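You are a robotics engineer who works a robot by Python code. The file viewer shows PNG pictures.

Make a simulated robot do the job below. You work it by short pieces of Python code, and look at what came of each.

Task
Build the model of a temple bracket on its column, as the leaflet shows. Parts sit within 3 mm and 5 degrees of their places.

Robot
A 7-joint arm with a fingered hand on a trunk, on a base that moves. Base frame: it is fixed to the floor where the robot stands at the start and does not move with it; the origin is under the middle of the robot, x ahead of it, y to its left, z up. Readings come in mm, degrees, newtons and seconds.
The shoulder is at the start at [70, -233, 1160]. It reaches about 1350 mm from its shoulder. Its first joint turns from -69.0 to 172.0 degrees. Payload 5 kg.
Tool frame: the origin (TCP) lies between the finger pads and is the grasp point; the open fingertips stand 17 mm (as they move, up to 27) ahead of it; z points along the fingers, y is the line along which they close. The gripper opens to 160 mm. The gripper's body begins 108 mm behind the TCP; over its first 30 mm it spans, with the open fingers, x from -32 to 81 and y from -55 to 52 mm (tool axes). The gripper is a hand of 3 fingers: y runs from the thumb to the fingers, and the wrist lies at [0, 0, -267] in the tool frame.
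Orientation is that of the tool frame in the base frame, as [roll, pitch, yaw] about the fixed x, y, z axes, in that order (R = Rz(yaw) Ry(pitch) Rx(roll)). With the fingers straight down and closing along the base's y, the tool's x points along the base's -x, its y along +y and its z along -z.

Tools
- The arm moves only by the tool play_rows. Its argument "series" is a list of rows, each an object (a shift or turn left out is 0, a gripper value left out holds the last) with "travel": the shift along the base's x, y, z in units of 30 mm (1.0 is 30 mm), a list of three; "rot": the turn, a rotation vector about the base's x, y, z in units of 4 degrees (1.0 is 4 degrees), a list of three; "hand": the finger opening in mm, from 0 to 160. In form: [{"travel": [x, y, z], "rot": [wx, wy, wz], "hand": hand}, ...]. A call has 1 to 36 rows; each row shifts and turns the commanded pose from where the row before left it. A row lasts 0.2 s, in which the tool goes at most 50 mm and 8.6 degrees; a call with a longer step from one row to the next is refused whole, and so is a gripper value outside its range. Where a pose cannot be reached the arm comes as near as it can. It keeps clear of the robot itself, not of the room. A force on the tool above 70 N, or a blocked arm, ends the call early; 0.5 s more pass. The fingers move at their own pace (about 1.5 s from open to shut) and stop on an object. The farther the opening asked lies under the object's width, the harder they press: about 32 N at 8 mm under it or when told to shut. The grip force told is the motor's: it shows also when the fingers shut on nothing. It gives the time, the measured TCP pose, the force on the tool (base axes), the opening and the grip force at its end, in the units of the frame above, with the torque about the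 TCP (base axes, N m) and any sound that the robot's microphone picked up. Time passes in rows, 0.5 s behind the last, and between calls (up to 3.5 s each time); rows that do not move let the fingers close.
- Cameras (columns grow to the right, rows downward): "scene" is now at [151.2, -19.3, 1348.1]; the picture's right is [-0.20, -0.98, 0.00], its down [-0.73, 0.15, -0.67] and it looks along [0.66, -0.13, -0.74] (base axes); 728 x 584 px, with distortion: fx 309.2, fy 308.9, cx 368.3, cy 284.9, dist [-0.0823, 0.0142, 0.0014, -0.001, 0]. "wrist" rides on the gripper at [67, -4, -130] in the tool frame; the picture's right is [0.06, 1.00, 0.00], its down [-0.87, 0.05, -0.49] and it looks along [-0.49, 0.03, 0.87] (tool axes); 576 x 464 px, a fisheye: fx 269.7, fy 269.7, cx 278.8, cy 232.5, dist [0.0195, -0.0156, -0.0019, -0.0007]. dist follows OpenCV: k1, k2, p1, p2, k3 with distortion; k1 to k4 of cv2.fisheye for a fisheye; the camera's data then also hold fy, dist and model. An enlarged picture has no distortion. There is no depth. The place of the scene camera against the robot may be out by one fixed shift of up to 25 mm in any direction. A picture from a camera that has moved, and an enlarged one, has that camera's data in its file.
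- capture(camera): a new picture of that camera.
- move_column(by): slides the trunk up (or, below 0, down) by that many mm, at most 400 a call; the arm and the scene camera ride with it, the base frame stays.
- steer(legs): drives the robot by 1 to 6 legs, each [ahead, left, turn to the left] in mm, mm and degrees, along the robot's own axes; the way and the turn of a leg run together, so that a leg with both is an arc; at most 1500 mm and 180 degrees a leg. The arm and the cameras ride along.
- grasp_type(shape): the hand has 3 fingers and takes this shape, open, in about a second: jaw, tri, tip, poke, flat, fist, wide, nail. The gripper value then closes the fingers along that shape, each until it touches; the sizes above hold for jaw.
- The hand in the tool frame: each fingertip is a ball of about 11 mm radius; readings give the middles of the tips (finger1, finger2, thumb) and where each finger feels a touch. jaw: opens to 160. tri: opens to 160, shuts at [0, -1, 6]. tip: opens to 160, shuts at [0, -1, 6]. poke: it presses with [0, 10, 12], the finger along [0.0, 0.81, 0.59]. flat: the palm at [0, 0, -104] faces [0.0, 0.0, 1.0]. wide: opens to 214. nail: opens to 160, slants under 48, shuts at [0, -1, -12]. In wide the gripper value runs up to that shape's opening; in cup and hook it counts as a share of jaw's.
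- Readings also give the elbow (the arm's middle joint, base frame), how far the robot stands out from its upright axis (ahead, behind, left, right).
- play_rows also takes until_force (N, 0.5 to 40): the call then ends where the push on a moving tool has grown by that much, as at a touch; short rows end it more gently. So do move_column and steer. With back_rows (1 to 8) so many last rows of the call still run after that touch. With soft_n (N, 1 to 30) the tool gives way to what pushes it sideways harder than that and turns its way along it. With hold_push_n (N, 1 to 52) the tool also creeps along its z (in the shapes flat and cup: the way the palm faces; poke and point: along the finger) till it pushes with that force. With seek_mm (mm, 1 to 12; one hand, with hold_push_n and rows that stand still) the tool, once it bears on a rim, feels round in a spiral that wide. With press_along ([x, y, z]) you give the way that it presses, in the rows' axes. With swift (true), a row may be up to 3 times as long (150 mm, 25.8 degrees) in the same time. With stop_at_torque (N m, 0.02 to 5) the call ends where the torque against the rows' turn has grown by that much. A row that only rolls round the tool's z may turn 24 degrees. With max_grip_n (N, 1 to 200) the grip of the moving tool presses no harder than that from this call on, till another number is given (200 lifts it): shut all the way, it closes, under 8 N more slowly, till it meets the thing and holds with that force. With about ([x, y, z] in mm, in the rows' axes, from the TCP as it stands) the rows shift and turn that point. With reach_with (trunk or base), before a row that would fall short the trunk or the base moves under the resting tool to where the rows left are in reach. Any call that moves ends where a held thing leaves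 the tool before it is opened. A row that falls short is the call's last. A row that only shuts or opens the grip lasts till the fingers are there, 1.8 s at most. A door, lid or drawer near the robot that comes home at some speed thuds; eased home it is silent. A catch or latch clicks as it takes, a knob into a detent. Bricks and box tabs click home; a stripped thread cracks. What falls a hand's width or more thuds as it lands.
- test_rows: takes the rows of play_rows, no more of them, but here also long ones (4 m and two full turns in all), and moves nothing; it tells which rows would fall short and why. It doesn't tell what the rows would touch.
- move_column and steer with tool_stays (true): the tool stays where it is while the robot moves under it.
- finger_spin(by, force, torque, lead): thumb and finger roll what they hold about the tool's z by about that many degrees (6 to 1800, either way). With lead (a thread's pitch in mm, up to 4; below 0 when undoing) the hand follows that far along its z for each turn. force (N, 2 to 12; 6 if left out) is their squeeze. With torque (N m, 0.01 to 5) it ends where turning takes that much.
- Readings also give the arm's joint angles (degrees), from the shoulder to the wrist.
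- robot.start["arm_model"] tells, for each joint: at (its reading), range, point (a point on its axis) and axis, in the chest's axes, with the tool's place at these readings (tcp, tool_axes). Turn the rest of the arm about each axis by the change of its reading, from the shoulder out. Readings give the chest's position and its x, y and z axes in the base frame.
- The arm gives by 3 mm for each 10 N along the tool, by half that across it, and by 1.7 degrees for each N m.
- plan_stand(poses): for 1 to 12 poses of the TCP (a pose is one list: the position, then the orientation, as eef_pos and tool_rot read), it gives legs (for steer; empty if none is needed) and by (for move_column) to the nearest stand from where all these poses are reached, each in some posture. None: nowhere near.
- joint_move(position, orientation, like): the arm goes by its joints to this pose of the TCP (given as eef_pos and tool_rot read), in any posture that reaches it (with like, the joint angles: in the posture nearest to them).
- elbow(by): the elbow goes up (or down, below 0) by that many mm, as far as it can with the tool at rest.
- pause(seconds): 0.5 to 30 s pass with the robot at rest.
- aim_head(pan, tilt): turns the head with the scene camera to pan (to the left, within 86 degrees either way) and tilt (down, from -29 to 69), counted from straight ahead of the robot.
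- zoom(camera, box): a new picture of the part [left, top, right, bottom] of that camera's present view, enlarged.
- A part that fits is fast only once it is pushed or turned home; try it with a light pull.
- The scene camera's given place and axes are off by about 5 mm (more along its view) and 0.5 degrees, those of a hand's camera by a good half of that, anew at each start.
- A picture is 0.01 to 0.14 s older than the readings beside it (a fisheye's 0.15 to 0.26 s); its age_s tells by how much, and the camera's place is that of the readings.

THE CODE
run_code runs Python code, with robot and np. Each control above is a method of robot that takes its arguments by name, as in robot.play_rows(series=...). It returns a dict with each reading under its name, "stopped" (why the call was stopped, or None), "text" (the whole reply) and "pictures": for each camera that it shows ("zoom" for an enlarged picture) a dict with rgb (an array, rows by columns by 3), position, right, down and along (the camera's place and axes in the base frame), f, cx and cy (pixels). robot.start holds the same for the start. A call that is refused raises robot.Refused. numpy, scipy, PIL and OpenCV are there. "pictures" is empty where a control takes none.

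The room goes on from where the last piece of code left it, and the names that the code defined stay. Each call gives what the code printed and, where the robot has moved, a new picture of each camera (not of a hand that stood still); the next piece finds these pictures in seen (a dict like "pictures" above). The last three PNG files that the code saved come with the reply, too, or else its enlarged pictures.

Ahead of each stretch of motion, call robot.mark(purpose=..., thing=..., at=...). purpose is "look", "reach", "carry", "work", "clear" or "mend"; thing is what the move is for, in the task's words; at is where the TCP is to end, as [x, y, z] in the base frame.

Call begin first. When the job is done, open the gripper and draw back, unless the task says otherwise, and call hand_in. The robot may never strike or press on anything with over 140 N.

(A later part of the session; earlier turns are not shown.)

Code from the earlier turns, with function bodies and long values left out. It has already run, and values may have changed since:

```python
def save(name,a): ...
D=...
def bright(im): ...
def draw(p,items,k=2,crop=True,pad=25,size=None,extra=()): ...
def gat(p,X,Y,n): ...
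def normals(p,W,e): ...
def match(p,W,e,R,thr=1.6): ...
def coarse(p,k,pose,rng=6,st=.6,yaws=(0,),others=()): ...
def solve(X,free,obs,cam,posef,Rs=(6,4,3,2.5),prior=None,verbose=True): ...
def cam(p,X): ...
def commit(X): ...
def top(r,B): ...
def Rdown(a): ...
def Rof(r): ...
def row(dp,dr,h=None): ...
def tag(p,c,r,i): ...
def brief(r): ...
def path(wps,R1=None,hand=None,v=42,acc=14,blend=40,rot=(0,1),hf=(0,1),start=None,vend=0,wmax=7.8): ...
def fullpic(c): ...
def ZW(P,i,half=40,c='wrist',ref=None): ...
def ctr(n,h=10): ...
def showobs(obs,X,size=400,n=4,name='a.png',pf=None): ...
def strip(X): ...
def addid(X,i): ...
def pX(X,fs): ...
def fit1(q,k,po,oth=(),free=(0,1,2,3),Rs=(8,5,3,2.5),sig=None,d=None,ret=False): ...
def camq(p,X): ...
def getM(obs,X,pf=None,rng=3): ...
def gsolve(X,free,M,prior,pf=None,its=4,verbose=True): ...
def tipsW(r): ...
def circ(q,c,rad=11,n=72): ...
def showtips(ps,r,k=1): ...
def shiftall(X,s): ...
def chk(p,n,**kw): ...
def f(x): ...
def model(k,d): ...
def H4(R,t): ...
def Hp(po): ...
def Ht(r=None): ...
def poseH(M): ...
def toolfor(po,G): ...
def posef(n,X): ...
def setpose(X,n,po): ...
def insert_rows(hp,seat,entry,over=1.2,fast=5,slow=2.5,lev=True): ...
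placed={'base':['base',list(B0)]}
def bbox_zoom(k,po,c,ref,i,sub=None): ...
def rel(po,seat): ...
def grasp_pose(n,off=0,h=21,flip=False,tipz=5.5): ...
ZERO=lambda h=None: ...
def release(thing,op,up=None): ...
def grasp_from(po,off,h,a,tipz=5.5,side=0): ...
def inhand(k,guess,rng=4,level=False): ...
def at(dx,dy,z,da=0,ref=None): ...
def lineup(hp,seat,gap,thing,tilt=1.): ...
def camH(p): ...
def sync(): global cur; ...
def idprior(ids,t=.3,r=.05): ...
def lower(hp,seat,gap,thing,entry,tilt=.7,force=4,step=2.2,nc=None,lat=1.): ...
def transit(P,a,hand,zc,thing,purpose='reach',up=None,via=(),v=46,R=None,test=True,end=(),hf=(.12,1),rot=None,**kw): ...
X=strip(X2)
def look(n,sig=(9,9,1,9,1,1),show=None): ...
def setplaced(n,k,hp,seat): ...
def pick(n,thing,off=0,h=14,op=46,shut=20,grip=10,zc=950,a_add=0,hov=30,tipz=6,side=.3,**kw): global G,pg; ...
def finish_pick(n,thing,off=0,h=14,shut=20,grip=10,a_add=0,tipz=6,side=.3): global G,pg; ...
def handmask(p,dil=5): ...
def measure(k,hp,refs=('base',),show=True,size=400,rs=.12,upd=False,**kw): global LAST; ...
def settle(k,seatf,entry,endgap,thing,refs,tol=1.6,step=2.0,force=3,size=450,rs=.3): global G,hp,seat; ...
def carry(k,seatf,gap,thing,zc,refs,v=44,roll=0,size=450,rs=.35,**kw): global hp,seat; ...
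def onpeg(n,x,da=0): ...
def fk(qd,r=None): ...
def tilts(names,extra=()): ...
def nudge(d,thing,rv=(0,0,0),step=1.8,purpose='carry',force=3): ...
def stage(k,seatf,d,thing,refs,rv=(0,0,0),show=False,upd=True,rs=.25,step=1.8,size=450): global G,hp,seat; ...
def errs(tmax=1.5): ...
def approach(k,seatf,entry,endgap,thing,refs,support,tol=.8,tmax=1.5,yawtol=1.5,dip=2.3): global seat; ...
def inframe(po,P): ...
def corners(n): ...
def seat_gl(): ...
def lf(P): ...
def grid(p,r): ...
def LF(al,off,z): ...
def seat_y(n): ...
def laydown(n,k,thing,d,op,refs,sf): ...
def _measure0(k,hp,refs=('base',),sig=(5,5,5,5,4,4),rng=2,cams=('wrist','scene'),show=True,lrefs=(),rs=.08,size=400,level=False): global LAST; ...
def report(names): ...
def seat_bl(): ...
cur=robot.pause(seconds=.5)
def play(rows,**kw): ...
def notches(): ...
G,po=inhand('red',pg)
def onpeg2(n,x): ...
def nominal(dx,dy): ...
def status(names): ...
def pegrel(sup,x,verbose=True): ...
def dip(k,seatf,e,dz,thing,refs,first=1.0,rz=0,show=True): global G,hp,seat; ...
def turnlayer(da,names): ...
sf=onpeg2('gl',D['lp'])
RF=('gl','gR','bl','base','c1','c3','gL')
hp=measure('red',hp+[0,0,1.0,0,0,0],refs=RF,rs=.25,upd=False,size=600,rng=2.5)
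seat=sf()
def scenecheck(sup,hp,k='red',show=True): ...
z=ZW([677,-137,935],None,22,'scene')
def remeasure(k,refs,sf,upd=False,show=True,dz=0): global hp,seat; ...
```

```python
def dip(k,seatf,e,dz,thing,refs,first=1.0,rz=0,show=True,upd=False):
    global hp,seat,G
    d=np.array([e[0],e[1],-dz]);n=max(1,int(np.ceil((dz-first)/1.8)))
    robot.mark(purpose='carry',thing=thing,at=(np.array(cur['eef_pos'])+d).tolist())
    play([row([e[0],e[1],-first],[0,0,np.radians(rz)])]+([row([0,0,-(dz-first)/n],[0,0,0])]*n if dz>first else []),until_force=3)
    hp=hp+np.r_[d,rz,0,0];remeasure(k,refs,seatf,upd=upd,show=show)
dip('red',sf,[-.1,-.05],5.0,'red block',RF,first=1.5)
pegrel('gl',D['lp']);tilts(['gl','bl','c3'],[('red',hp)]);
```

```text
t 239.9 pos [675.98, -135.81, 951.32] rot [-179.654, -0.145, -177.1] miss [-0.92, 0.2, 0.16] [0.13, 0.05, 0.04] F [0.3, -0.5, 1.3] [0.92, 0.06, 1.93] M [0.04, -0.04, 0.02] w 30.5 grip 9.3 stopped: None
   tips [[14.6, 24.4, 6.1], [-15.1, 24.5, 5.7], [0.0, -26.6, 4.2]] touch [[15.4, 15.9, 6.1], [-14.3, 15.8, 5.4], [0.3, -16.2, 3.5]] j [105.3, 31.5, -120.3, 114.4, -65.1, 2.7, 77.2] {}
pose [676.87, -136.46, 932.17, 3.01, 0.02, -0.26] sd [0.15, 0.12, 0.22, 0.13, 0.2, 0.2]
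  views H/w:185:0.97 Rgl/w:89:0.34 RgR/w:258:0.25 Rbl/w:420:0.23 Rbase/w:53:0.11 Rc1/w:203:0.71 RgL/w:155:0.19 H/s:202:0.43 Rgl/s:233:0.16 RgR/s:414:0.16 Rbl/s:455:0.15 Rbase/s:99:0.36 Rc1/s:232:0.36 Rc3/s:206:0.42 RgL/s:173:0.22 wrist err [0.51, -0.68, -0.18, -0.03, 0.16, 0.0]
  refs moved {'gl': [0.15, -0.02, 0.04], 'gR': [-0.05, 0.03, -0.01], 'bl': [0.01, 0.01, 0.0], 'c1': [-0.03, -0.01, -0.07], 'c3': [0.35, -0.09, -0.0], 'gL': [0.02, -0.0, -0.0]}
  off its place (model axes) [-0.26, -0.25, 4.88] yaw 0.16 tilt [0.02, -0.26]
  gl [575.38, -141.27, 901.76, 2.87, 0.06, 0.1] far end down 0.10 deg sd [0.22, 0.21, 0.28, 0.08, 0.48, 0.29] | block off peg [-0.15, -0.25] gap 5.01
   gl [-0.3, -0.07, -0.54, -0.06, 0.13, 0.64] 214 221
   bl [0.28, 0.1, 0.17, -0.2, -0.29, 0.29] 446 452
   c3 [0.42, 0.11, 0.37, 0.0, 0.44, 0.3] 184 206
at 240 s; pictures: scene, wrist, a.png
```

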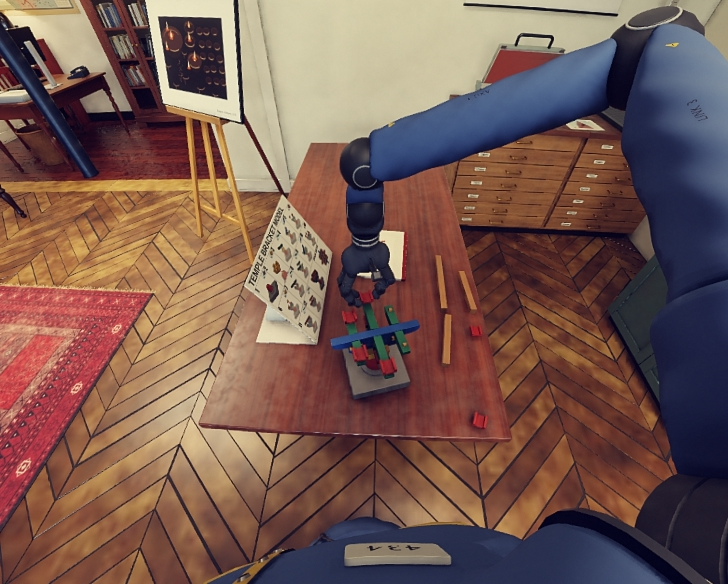

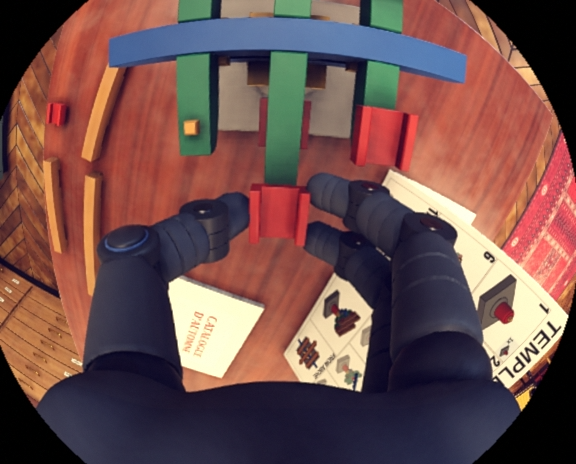

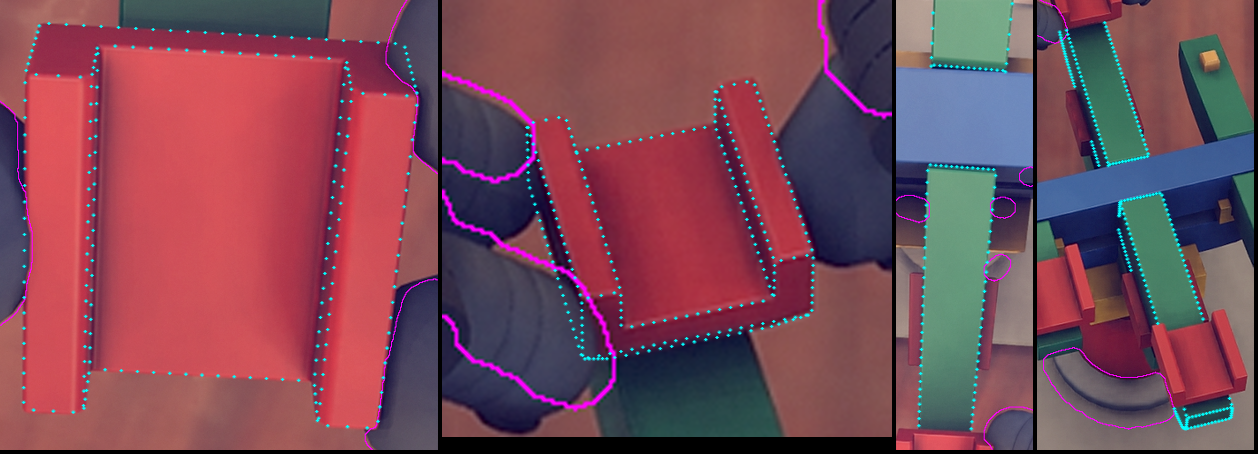

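```python
d=np.array([.7,.2,0]);robot.mark(purpose='carry',thing='red block',at=(np.array(cur['eef_pos'])+d).tolist())
play([row(d,[0,0,0])],until_force=3)
hp=hp+np.r_[d,0,0,0];remeasure('red',RF,sf)
pegrel('gl',D['lp']);tilts(['gl','bl','c3'],[('red',hp)]);
```

```text
t 240.7 pos [676.89, -136.98, 951.57] rot [-179.663, -0.186, -177.088] miss [0.21, -1.37, 0.25] [0.01, 0.04, 0.01] F [0.5, -0.4, -0.5] [0.1, 0.3, 0.5] M [0.01, 0.03, -0.01] w 30.5 grip 9.7 stopped: None
   tips [[14.6, 24.4, 6.1], [-15.1, 24.5, 5.7], [0.0, -26.6, 4.2]] touch [[15.6, 16.2, 6.0], [-15.8, 16.1, 6.4], [-0.4, -16.8, 4.2]] j [105.3, 31.4, -120.3, 114.3, -65.1, 2.8, 77.1] {}
pose [677.22, -136.4, 931.77, 3.18, -0.04, -0.18] sd [0.15, 0.12, 0.22, 0.13, 0.2, 0.2]
  views H/w:189:0.82 Rgl/w:93:0.36 RgR/w:256:0.20 Rbl/w:429:0.25 Rbase/w:53:0.11 Rc1/w:204:0.67 RgL/w:155:0.13 H/s:203:0.36 Rgl/s:250:0.23 RgR/s:414:0.19 Rbl/s:455:0.17 Rbase/s:99:0.38 Rc1/s:231:0.41 Rc3/s:206:0.35 RgL/s:172:0.23 wrist err [-0.13, 0.49, -0.57, -0.01, 0.14, -0.01]
  refs moved {'gl': [0.06, -0.06, -0.03], 'gR': [0.05, -0.03, -0.04], 'bl': [0.01, -0.02, -0.03], 'c1': [0.04, -0.06, -0.07], 'c3': [-0.07, -0.0, -0.03], 'gL': [0.07, -0.01, -0.02]}
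  off its place (model axes) [0.1, -0.2, 4.48] yaw 0.33 tilt [-0.04, -0.18]
  gl [575.38, -141.31, 901.41, 2.84, 0.25, -0.16] far end down -0.16 deg sd [0.21, 0.2, 0.27, 0.08, 0.45, 0.28] | block off peg [0.29, -0.09] gap 4.50
   gl [-0.29, -0.13, -0.53, -0.07, 0.13, 0.16] 214 222
   bl [0.2, 0.03, 0.09, -0.26, -0.35, 0.3] 449 451
   c3 [0.05, 0.13, -0.03, -0.02, 0.39, -0.32] 179 205
at 241 s; pictures: scene, wrist, a.png
```

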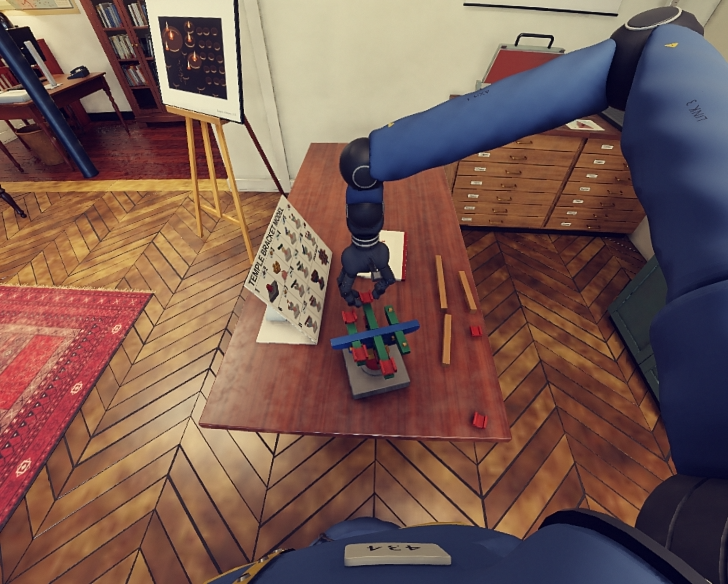

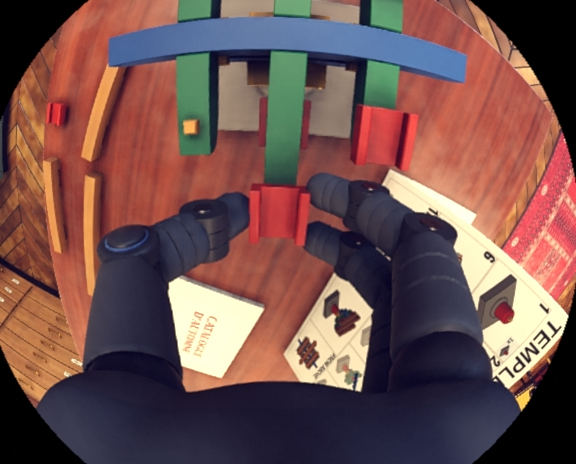

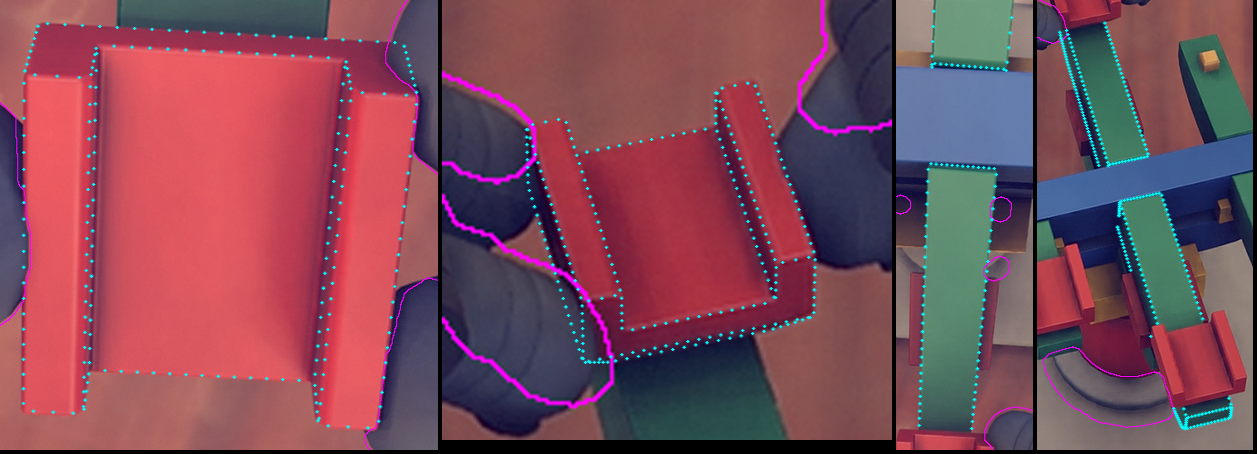

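```python
g=laydown('c4','red','red block',np.array([.15,.1,-2.0]),43,RF,sf)
pegrel('gl',D['lp']);status(['gl','gL','gR','bl','c1','c2','c3','c4'])
```

```text
t 242.0 pos [677.58, -135.24, 949.36] rot [-179.688, -0.106, -177.195] miss [0.54, 1.64, -0.21] [0.03, -0.08, -0.11] F [0.0, -0.3, -0.7]  M [-0.04, 0.01, -0.05] w 42.9 grip 0.0 stopped: None
   tips [[15.3, 30.6, 6.1], [-14.6, 31.3, 6.0], [0.2, -32.7, 4.1]] touch None j [105.1, 31.3, -120.3, 114.2, -65.1, 2.6, 77.0] {}
pose [677.47, -136.18, 926.9, 3.01, 0.71, -0.05] sd [0.16, 0.13, 0.2, 0.12, 0.31, 0.31]
  views H/w:204:0.47 Rgl/w:89:0.28 RgR/w:260:0.22 Rbl/w:419:0.21 Rbase/w:53:0.09 Rc1/w:196:0.51 RgL/w:146:0.12 H/s:237:0.32 Rgl/s:250:0.20 RgR/s:409:0.18 Rbl/s:456:0.16 Rbase/s:99:0.34 Rc1/s:223:0.39 Rc3/s:206:0.33 RgL/s:172:0.25 wrist err [0.08, -0.74, -0.91, -0.12, 0.24, 0.09]
  refs moved {'gl': [0.0, -0.02, -0.04], 'gR': [0.06, -0.03, -0.06], 'bl': [-0.08, -0.02, -0.06], 'c1': [0.05, -0.01, -0.03], 'c3': [-0.12, 0.02, -0.03], 'gL': [0.02, -0.01, -0.02]}
  off its place (model axes) [0.35, 0.1, -0.37] yaw 0.21 tilt [0.71, -0.05]
  gl [575.15, -141.29, 901.54, 2.82, 0.1, -0.1] far end down -0.10 deg sd [0.21, 0.21, 0.26, 0.08, 0.47, 0.28] | block off peg [0.56, 0.06] gap -0.31
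   gl in base frame [-0.04 -0.08] yaw 0.04;   gL in base frame [-1.82 53.84] yaw 0.69;   gR in base frame [  1.58 -54.48] yaw 1.36;   bl in base frame [-0.08  0.12] yaw 1.37;   c1 in base frame [52.73 54.44] yaw 0.56;   c2 in base frame [-54.83  53.12] yaw 0.36;   c3 in base frame [-102.18    0.32] yaw 0.13;   c4 in base frame [102.27   0.09] yaw 0.24;
at 242 s; pictures: scene, wrist, a.png
```

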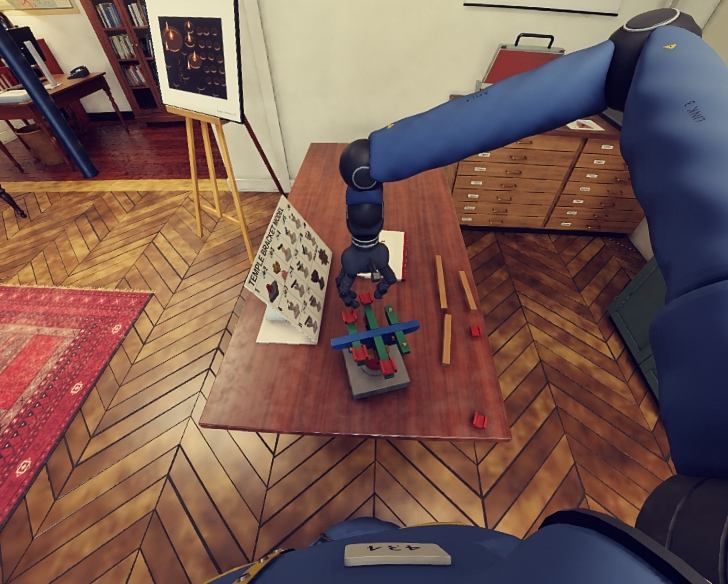

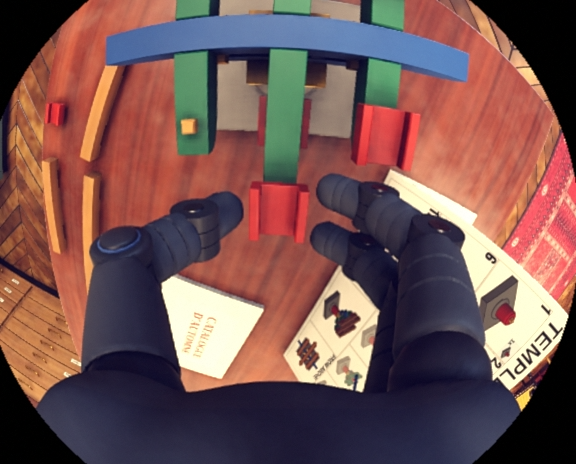

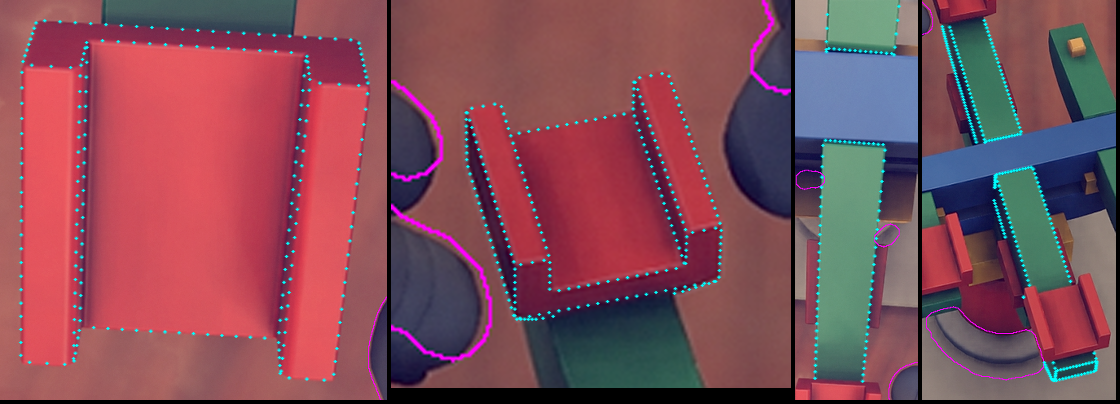

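```python
po=pick('r7','red block',zc=900,up=1008,via=[(665,-260,1000)])
tilts(['gL','gl','gR','bl','c1','c2','c3','c4'])
z=ZW([575,-141,910],None,130,'scene');save('a.png',z['rgb'])
```

```text
15 rows; every row is in reach
t 245.5 pos [629.25, -480.72, 787.78] rot [-179.748, -0.092, 167.392] miss [-1.47, 0.26, -2.69] [-0.23, 0.15, 0.24] F [-0.2, 0.5, 0.4] [-0.02, 0.15, -0.14] M [-0.02, 0.02, 0.01] w 47.0 grip 0.0 stopped: None
   tips [[14.5, 33.3, 6.3], [-15.0, 32.8, 5.9], [-0.4, -34.3, 4.7]] touch None j [95.9, 63.1, -125.5, 108.0, -60.6, -6.8, 55.0] {}
r7 seen at [0.62, 0.54, -1.52, 0.14] 143 0.68
t 247.8 pos [631.86, -482.21, 760.28] rot [179.76, -0.124, 167.042] miss [0.52, -1.77, 1.33] [0.26, 0.07, -0.25] F [-0.2, -0.9, -0.2]  M [0.0, -0.03, 0.0] w 29.6 grip 10.3 stopped: None
   tips [[14.2, 23.8, 6.0], [-14.7, 23.3, 6.3], [-0.1, -26.1, 3.8]] touch [[14.8, 14.6, 5.5], [-14.7, 15.2, 5.7], [0.4, -15.2, 3.5]] j [90.0, 63.0, -121.4, 105.7, -59.6, -8.2, 53.4] {}
in hand: pose [631.97, -482.37, 739.95, -12.69, -0.14, -0.2] in tool [-0.18 -0.22 20.33] n 172 med 0.39 sd [0.15, 0.1, 0.24, 0.14, 0.37, 0.35]
   gL [-0.12, -0.02, -0.18, 0.04, 0.16, 0.26] 146 156
   gl [-0.24, 0.02, -0.45, -0.04, 0.12, 0.26] 214 224
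   gR [-0.04, -0.01, 0.04, 0.06, -0.01, 0.22] 335 415
   bl [0.07, -0.02, 0.02, -0.25, -0.23, 0.38] 437 454
   c1 [0.24, -0.83, 0.4, -0.42, -1.97, -0.44] 183 247
   c2 [-0.09, -0.25, 0.04, -0.32, -0.47, -0.51] 177 223
   c3 [0.12, 0.19, 0.01, 0.01, 0.3, -0.19] 172 206
   c4 [0.18, -0.05, 0.25, 0.04, 0.42, -0.44] 210 248
at 248 s; pictures: scene, wrist, c.png, a.png
```

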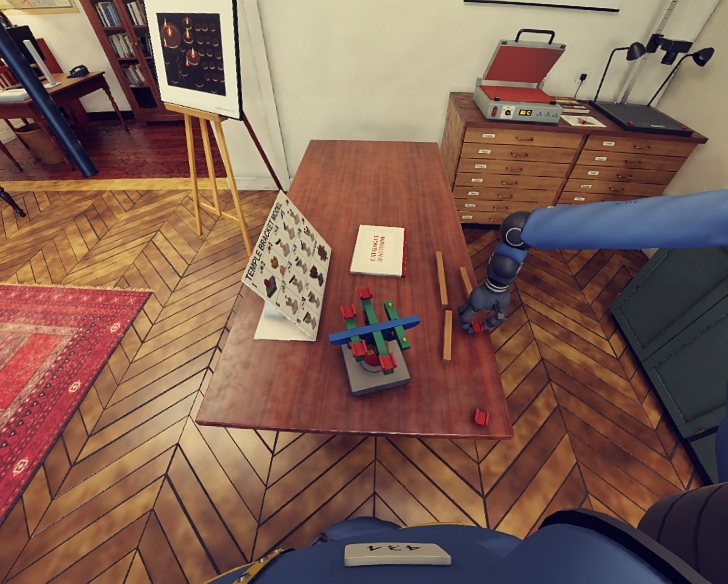

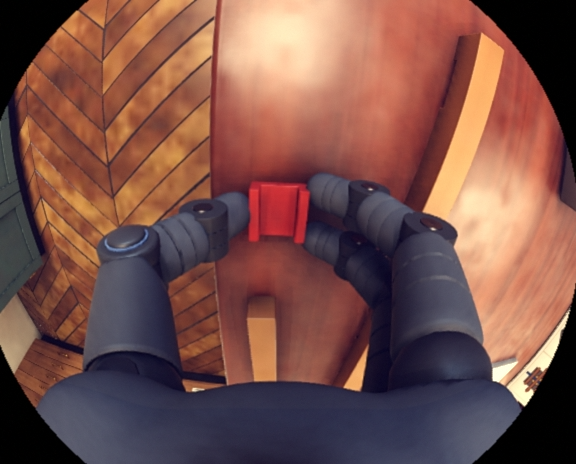

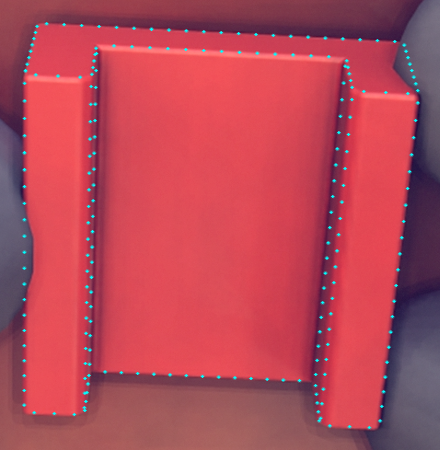

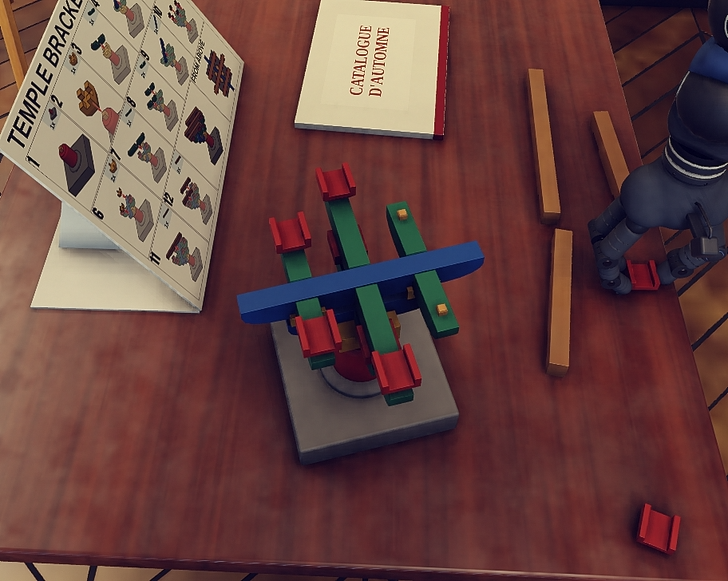

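```python
sf=onpeg2('gR',D['sp']);RF=('gR','gl','bl','base','c1','c4','gL')
carry('red',sf,13.5,'red block',992,RF,up=965)
remeasure('red',RF,sf);pegrel('gR',D['sp']);scenecheck('gR',hp,show=False);status(['gl','gL','gR','bl'])
```

```text
15 rows; every row is in reach
t 251.6 pos [633.39, -189.62, 961.97] rot [179.648, -0.403, -176.165] miss [0.1, 1.96, 0.97] [-0.04, 0.08, -0.02] F [0.3, -0.2, 0.0] [-0.15, 0.05, -0.22] M [0.0, 0.02, 0.02] w 29.6 grip 10.2 stopped: None
   tips [[14.2, 23.8, 6.0], [-14.7, 23.3, 6.3], [-0.1, -26.1, 3.8]] touch [[14.4, 16.2, 6.0], [-15.6, 15.8, 6.3], [-0.3, -16.0, 4.8]] j [103.7, 40.7, -114.7, 121.3, -71.3, 1.1, 74.6] {}
pose [633.27, -190.93, 940.88, 4.29, 0.47, -0.14] sd [0.18, 0.14, 0.21, 0.13, 0.34, 0.34]
  views H/w:187:0.81 RgR/w:228:0.39 Rgl/w:166:0.38 Rbl/w:488:0.25 Rbase/w:85:0.47 Rc1/w:108:0.54 Rc4/w:56:0.61 RgL/w:211:0.47 H/s:191:0.30 RgR/s:325:0.23 Rgl/s:229:0.20 Rbl/s:456:0.17 Rbase/s:106:0.30 Rc1/s:235:0.45 Rc4/s:138:0.31 RgL/s:174:0.22 wrist err [-0.23, -1.49, -0.2, 0.09, 0.16, 0.04]
  refs moved {'gR': [-0.14, 0.09, -0.04], 'gl': [0.27, 0.11, -0.01], 'bl': [-0.11, 0.05, -0.02], 'c1': [-0.01, 0.03, 0.18], 'c4': [-0.16, -0.13, 0.03], 'gL': [0.86, 0.03, 0.04]}
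  off its place (model axes) [0.07, 0.68, 13.7] yaw 0.20 tilt [0.47, -0.14]
pose [633.29, -191.02, 940.85, 4.37, 0.06, -0.04] sd [0.16, 0.11, 0.21, 0.13, 0.2, 0.2]
  views H/w:183:0.89 RgR/w:227:0.42 Rgl/w:156:0.41 Rbl/w:487:0.24 Rbase/w:84:0.46 Rc1/w:106:0.50 Rc4/w:56:0.52 RgL/w:200:0.38 H/s:191:0.27 RgR/s:328:0.23 Rgl/s:226:0.21 Rbl/s:458:0.16 Rbase/s:104:0.29 Rc1/s:235:0.38 Rc4/s:137:0.28 RgL/s:172:0.22 wrist err [-0.22, -1.49, -0.19, 0.09, 0.16, 0.03]
  refs moved {'gR': [0.01, 0.01, -0.0], 'gl': [0.05, 0.01, -0.01], 'bl': [0.01, 0.02, -0.01], 'c1': [0.02, -0.02, 0.04], 'c4': [0.02, -0.02, 0.0], 'gL': [0.18, 0.02, 0.0]}
  off its place (model axes) [0.08, 0.59, 13.67] yaw 0.28 tilt [0.06, -0.04]
  gR [579.5, -195.4, 901.89, -175.9, -0.0, 0.08] far end down -0.08 deg sd [0.17, 0.19, 0.25, 0.09, 0.41, 0.27] | block off peg [0.05, 0.59] gap 13.40
  scene alone: support moved [ 0.02 -0.1   0.04] block moved [ 0.26 -0.03 -0.21] 191 0.27
   gl in base frame [0.24 0.01] yaw 0.03;   gL in base frame [-0.96 53.83] yaw 0.73;   gR in base frame [  1.44 -54.39] yaw 1.32;   bl in base frame [-0.19  0.18] yaw 1.35;
at 252 s; pictures: scene, wrist, a.png
```

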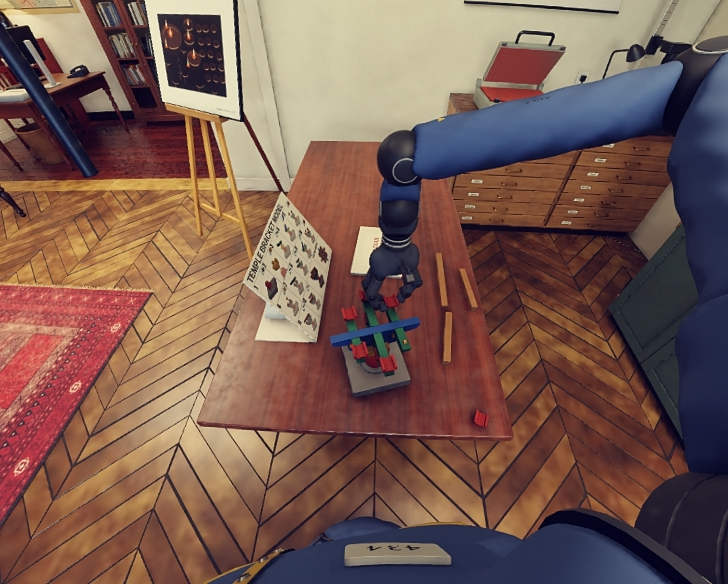

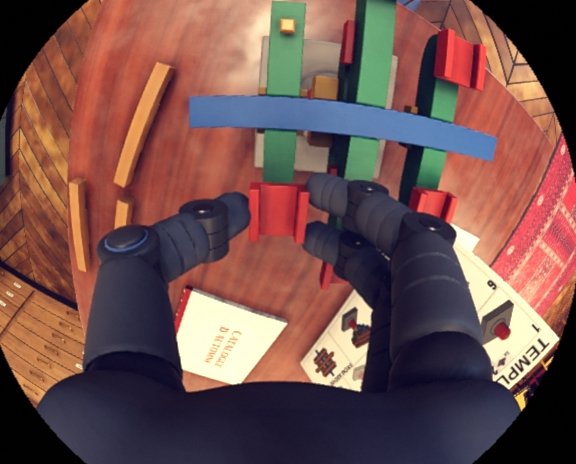

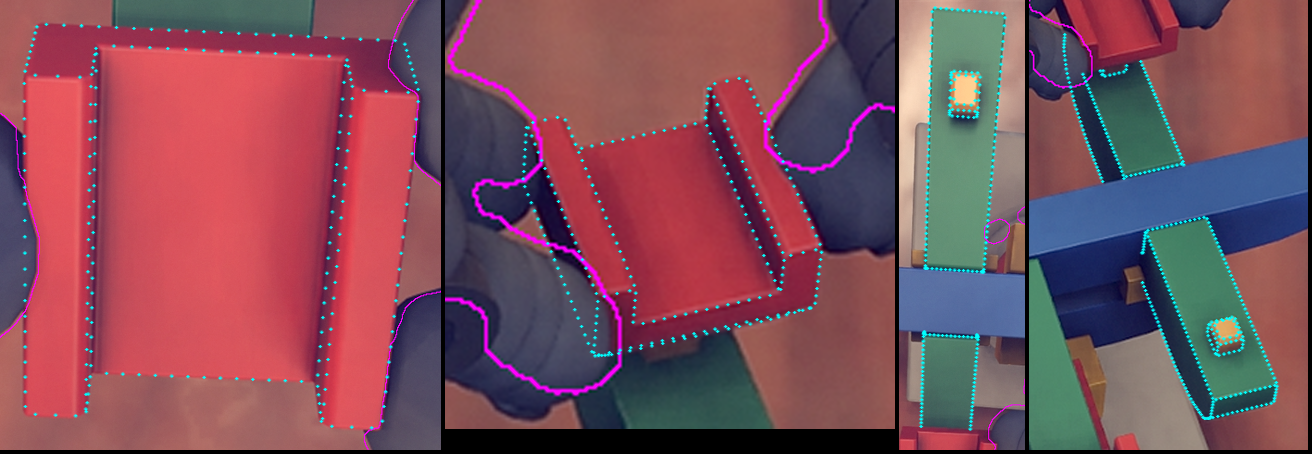

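```python
dip('red',sf,[.25,-.5],4.8,'red block',RF,first=2.4,rz=-.2,upd=True)
pegrel('gR',D['sp']);scenecheck('gR',hp,show=False);
```

```text
t 252.7 pos [634.18, -191.73, 956.98] rot [179.589, -0.398, -176.119] miss [0.54, -1.61, -0.19] [0.06, -0.0, 0.25] F [-0.9, -0.2, 0.2] [0.08, -0.05, 0.14] M [-0.03, 0.0, -0.01] w 29.6 grip 10.2 stopped: None
   tips [[14.2, 23.8, 6.0], [-14.7, 23.3, 6.3], [-0.1, -26.1, 3.8]] touch [[14.2, 16.5, 6.1], [-15.6, 16.3, 6.3], [0.0, -16.1, 3.9]] j [103.3, 40.7, -114.8, 121.1, -71.1, 0.7, 74.4] {}
pose [633.82, -191.69, 936.23, 4.23, 0.12, -0.01] sd [0.15, 0.11, 0.21, 0.13, 0.2, 0.2]
  views H/w:180:0.92 RgR/w:235:0.53 Rgl/w:165:0.36 Rbl/w:484:0.24 Rbase/w:82:0.40 Rc1/w:104:0.54 Rc4/w:59:0.47 RgL/w:203:0.36 H/s:190:0.28 RgR/s:309:0.21 Rgl/s:230:0.21 Rbl/s:453:0.16 Rbase/s:103:0.28 Rc1/s:235:0.39 Rc4/s:123:0.25 RgL/s:174:0.22 wrist err [-0.41, 0.06, -0.15, 0.1, 0.15, -0.04]
  refs moved {'gR': [0.07, -0.03, -0.01], 'gl': [0.02, -0.02, 0.0], 'bl': [-0.02, -0.0, -0.01], 'c1': [-0.01, -0.02, 0.0], 'c4': [0.0, -0.07, -0.1], 'gL': [0.11, -0.0, 0.02]}
  off its place (model axes) [0.51, -0.06, 9.05] yaw 0.15 tilt [0.12, -0.01]
  gR [579.6, -195.47, 901.82, -175.89, -0.03, 0.22] far end down -0.22 deg sd [0.19, 0.19, 0.26, 0.09, 0.41, 0.31] | block off peg [0.53, 0.03] gap 8.69
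  scene alone: support moved [-0.17 -0.06  0.04] block moved [ 0.22 -0.07 -0.05] 190 0.27
at 253 s; pictures: scene, wrist, a.png
```

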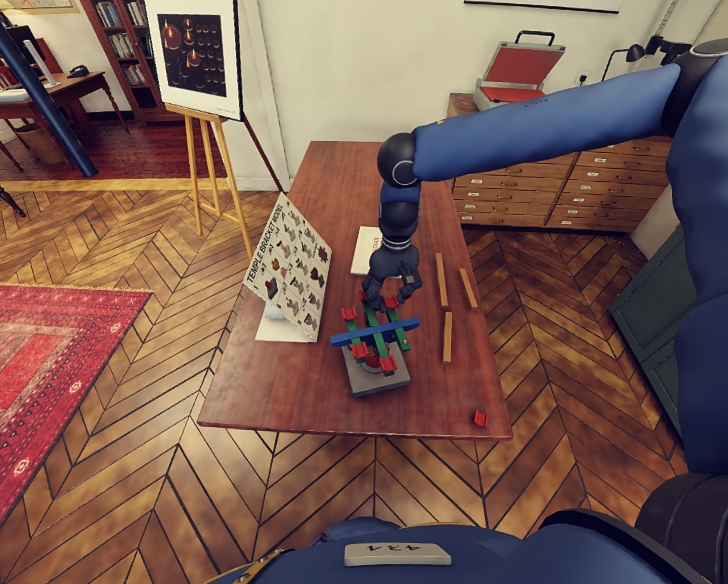

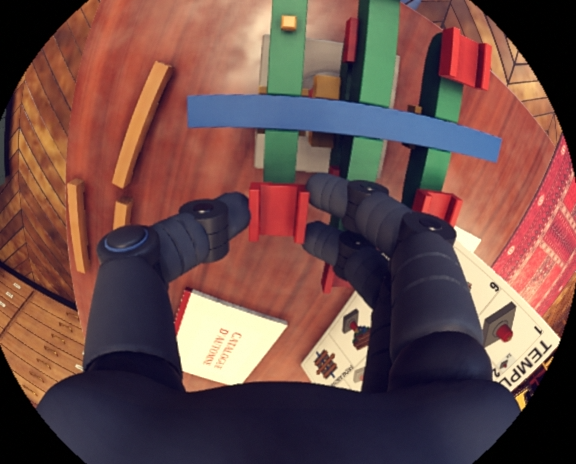

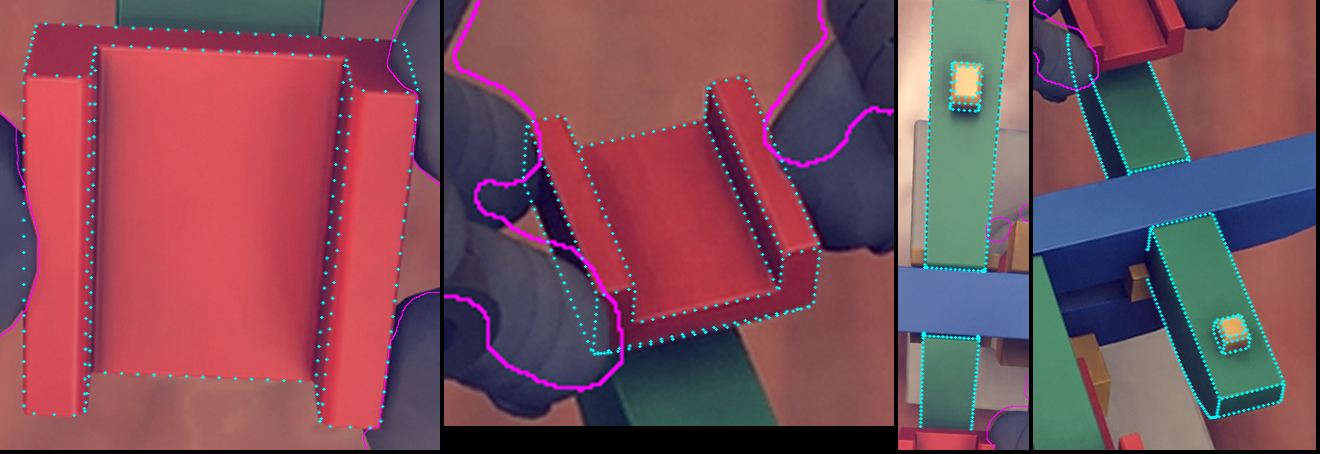

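```python
dip('red',sf,[-.15,0],4.7,'red block',RF,first=1.5)
pegrel('gR',D['sp']);tilts(['gR','bl'],[('red',hp)]);
```

```text
t 253.9 pos [632.66, -191.61, 952.67] rot [179.566, -0.497, -176.129] miss [-1.37, 0.12, 0.39] [0.02, 0.1, -0.01] F [-0.2, 0.3, -0.4] [0.63, 0.05, 0.35] M [-0.01, 0.01, 0.01] w 29.6 grip 10.0 stopped: None
   tips [[14.2, 23.8, 6.0], [-14.7, 23.3, 6.3], [-0.1, -26.1, 3.8]] touch [[14.3, 15.9, 5.5], [-14.6, 15.9, 5.2], [-0.1, -16.7, 4.3]] j [102.9, 40.7, -114.9, 121.0, -70.9, 0.3, 74.3] {}
pose [633.79, -192.08, 931.26, 4.3, 0.11, 0.01] sd [0.15, 0.11, 0.21, 0.13, 0.2, 0.19]
  views H/w:182:0.91 RgR/w:213:0.52 Rgl/w:150:0.33 Rbl/w:471:0.24 Rbase/w:80:0.48 Rc1/w:113:0.58 Rc4/w:58:0.43 RgL/w:194:0.39 H/s:189:0.32 RgR/s:308:0.19 Rgl/s:222:0.22 Rbl/s:456:0.17 Rbase/s:104:0.31 Rc1/s:235:0.38 Rc4/s:125:0.37 RgL/s:173:0.22 wrist err [0.69, -0.31, -0.72, 0.05, 0.01, -0.04]
  refs moved {'gR': [-0.06, 0.04, -0.37], 'gl': [0.03, 0.02, -0.0], 'bl': [-0.01, -0.02, -0.03], 'c1': [0.01, 0.0, -0.02], 'c4': [0.07, -0.02, 0.03], 'gL': [0.07, 0.02, -0.02]}
  off its place (model axes) [0.46, -0.45, 4.08] yaw 0.21 tilt [0.11, 0.01]
  gR [579.38, -195.41, 901.76, -176.31, -0.06, -0.0] far end down 0.00 deg sd [0.2, 0.19, 0.27, 0.09, 0.42, 0.33] | block off peg [0.51, -0.01] gap 4.05
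   gR [-0.5, -0.17, -0.7, -0.56, -0.08, -0.77] 278 302
   bl [0.3, 0.07, 0.13, -0.2, -0.29, 0.26] 440 456
at 254 s; pictures: scene, wrist, a.png
```

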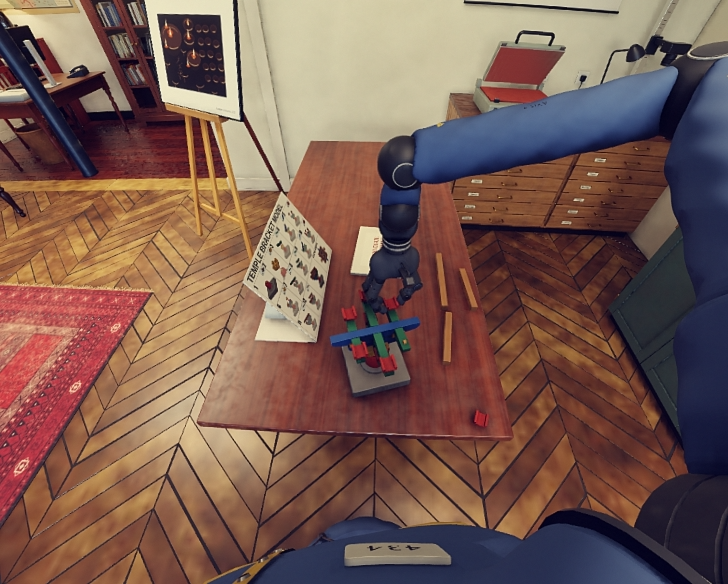

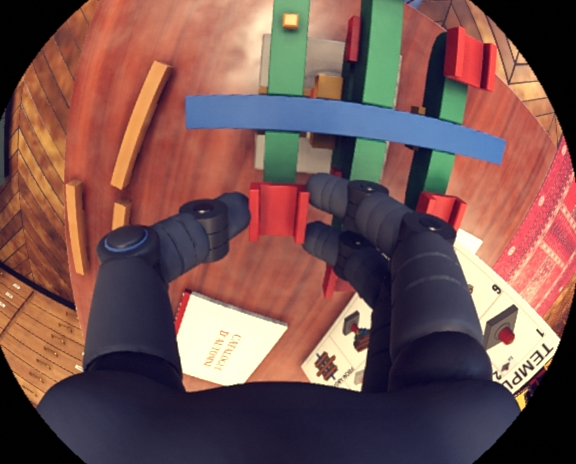

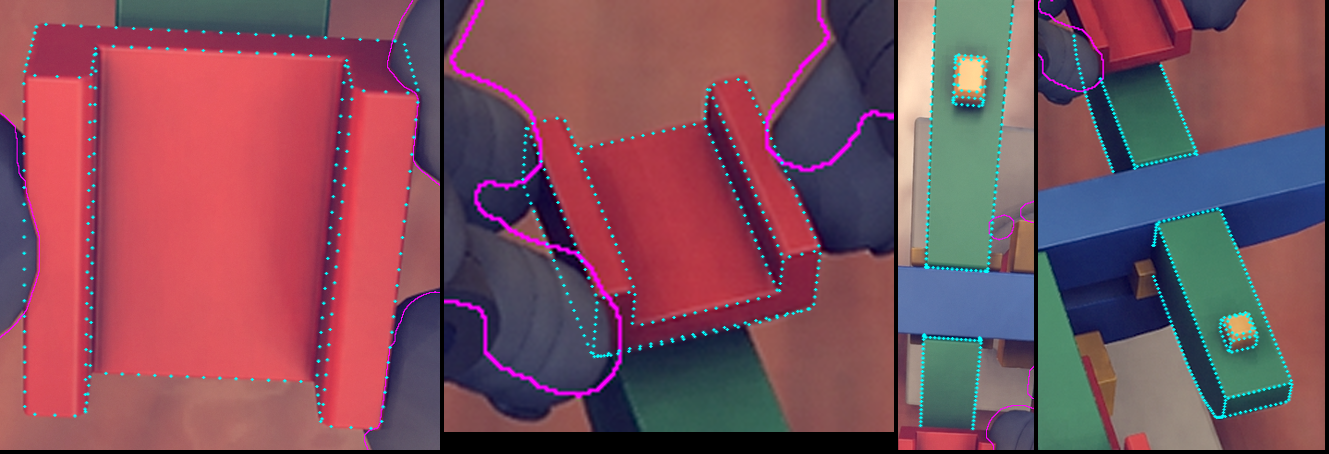

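```python
g=laydown('c5','red','red block',np.array([-.1,0,-1.5]),42,RF,sf)
pegrel('gR',D['sp']);status(['gl','gL','gR','bl','c1','c2','c3','c4','c5'])
```

```text
t 255.3 pos [632.83, -192.19, 951.1] rot [179.556, -0.378, -176.153] miss [0.27, -0.58, -0.07] [0.02, -0.12, -0.02] F [1.2, 0.2, 0.4]  M [-0.02, 0.02, -0.01] w 42.0 grip 0.0 stopped: None
   tips [[15.0, 31.4, 5.9], [-15.0, 31.1, 6.3], [-0.4, -32.1, 5.3]] touch None j [102.7, 40.6, -114.9, 121.0, -70.8, 0.1, 74.3] {}
pose [633.9, -192.07, 926.5, 3.26, -0.89, -0.23] sd [0.16, 0.13, 0.2, 0.12, 0.33, 0.33]
  views H/w:205:0.75 RgR/w:205:0.52 Rgl/w:154:0.34 Rbl/w:459:0.26 Rbase/w:85:0.35 Rc1/w:101:0.59 Rc4/w:84:0.53 RgL/w:187:0.41 H/s:236:0.36 RgR/s:314:0.15 Rgl/s:221:0.22 Rbl/s:456:0.16 Rbase/s:104:0.29 Rc1/s:236:0.36 Rc4/s:105:0.22 RgL/s:171:0.20 wrist err [0.3, 0.49, -0.94, 0.08, 0.14, 0.03]
  refs moved {'gR': [-0.07, 0.03, -0.36], 'gl': [0.04, -0.0, 0.01], 'bl': [-0.04, -0.01, -0.01], 'c1': [0.01, -0.03, 0.02], 'c4': [0.12, 0.01, 0.11], 'gL': [0.06, 0.01, -0.02]}
  off its place (model axes) [0.64, -0.14, -0.68] yaw -0.47 tilt [-0.89, -0.23]
  gR [579.35, -195.45, 901.69, -176.31, -0.01, -0.1] far end down 0.10 deg sd [0.2, 0.19, 0.27, 0.09, 0.41, 0.33] | block off peg [0.55, 0.02] gap -0.49
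   gl in base frame [ 0.3  -0.02] yaw 0.04;   gL in base frame [-0.79 53.84] yaw 0.73;   gR in base frame [  1.44 -54.4 ] yaw 0.96;   bl in base frame [-0.25  0.16] yaw 1.33;   c1 in base frame [52.71 54.42] yaw 0.75;   c2 in base frame [-54.83  53.12] yaw 0.36;   c3 in base frame [-102.18    0.32] yaw 0.13;   c4 in base frame [102.22  -0.1 ] yaw 0.28;   c5 in base frame [ 56.05 -53.64] yaw 0.49;
at 255 s; pictures: scene, wrist, a.png
```

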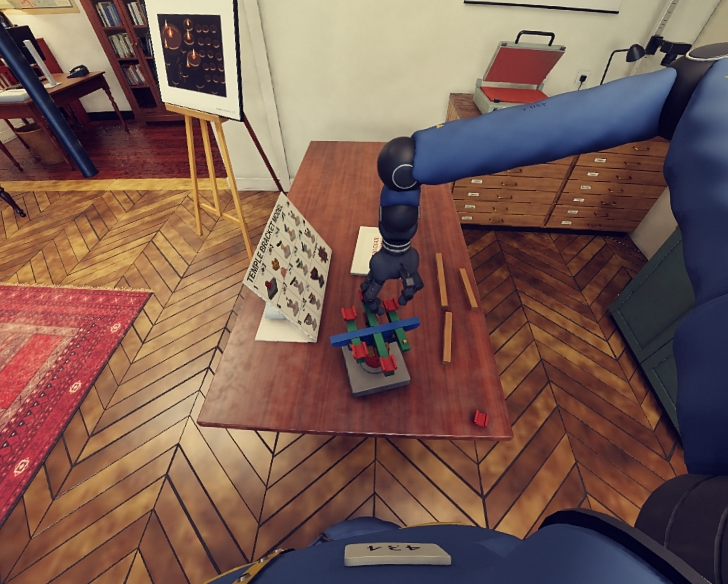

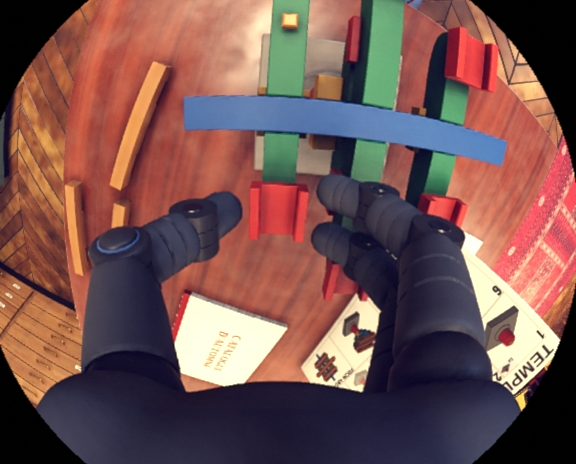

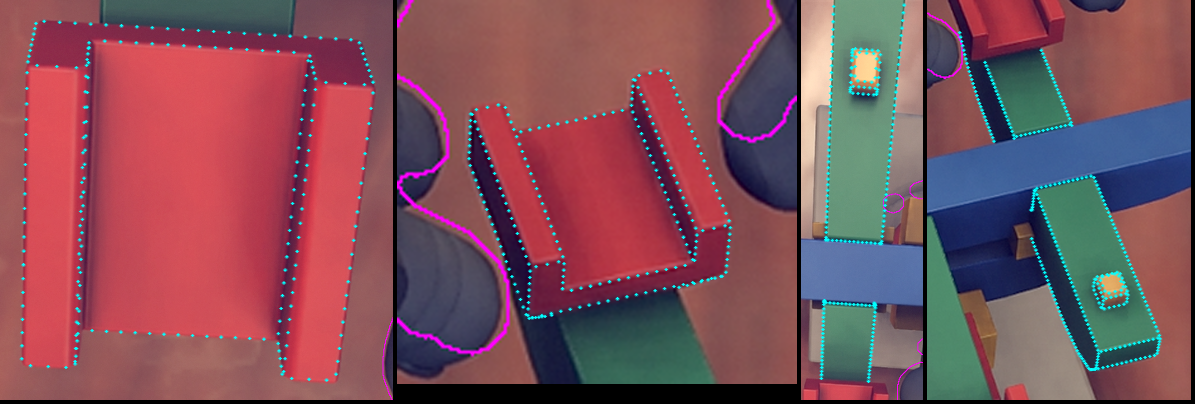

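```python
po=pick('r5','red block',zc=845,up=1008,via=[(550,-295,995)])
tilts(['gL','gl','gR','bl','c1','c2','c3','c4','c5'])
z=ZW([575,-141,910],None,130,'scene');save('a.png',z['rgb'])
```

```text
14 rows; every row is in reach
t 259.0 pos [366.89, -374.64, 789.51] rot [179.947, 0.09, 145.272] miss [-0.15, 0.28, -0.96] [-0.01, -0.1, -0.31] F [-0.4, 0.8, 0.1] [0.15, -0.05, -0.27] M [0.02, 0.01, 0.0] w 46.8 grip 0.0 stopped: None
   tips [[15.2, 33.1, 5.4], [-15.3, 33.1, 6.3], [0.0, -35.0, 5.2]] touch None j [85.5, 70.3, -126.4, 138.7, -61.8, -30.9, 95.7] {}
r5 seen at [0.51, -0.44, -0.19, -0.05] 185 0.3
t 261.1 pos [367.71, -374.33, 761.11] rot [-179.943, -0.074, 145.884] miss [0.16, 1.03, 0.83] [-0.01, 0.09, 0.36] F [0.4, 0.8, -1.1]  M [0.01, -0.01, -0.04] w 31.6 grip 9.9 stopped: None
   tips [[15.1, 24.9, 6.2], [-15.5, 24.4, 6.6], [-0.2, -25.7, 4.3]] touch [[15.1, 14.2, 5.8], [-14.7, 16.0, 5.9], [-0.2, -16.8, 4.1]] j [81.8, 69.9, -124.8, 136.7, -60.2, -31.9, 93.3] {}
in hand: pose [367.87, -374.79, 739.94, -33.4, 0.45, -0.2] in tool [-0.42 -0.26 21.17] n 182 med 0.46 sd [0.14, 0.12, 0.23, 0.14, 0.38, 0.34]
   gL [0.45, 0.13, 0.76, 0.15, 0.13, -1.49] 159 170
   gl [-0.29, -0.12, -0.52, -0.01, 0.02, 0.18] 224 232
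   gR [-0.45, -0.22, -0.58, -0.19, -0.04, -0.76] 279 307
   bl [0.2, -0.05, 0.1, -0.17, -0.18, 0.26] 449 459
   c1 [0.21, -0.71, 0.34, -0.5, -1.7, -0.44] 188 250
   c2 [-0.03, -0.24, 0.1, -0.41, -0.49, -0.46] 177 222
   c3 [0.16, 0.22, 0.04, 0.02, 0.35, -0.13] 172 207
   c4 [0.23, 0.16, 0.3, -0.02, 0.35, -0.38] 200 250
   c5 [0.22, 0.38, 0.27, 0.05, 0.16, -0.26] 216 235
at 261 s; pictures: scene, wrist, c.png, a.png
```

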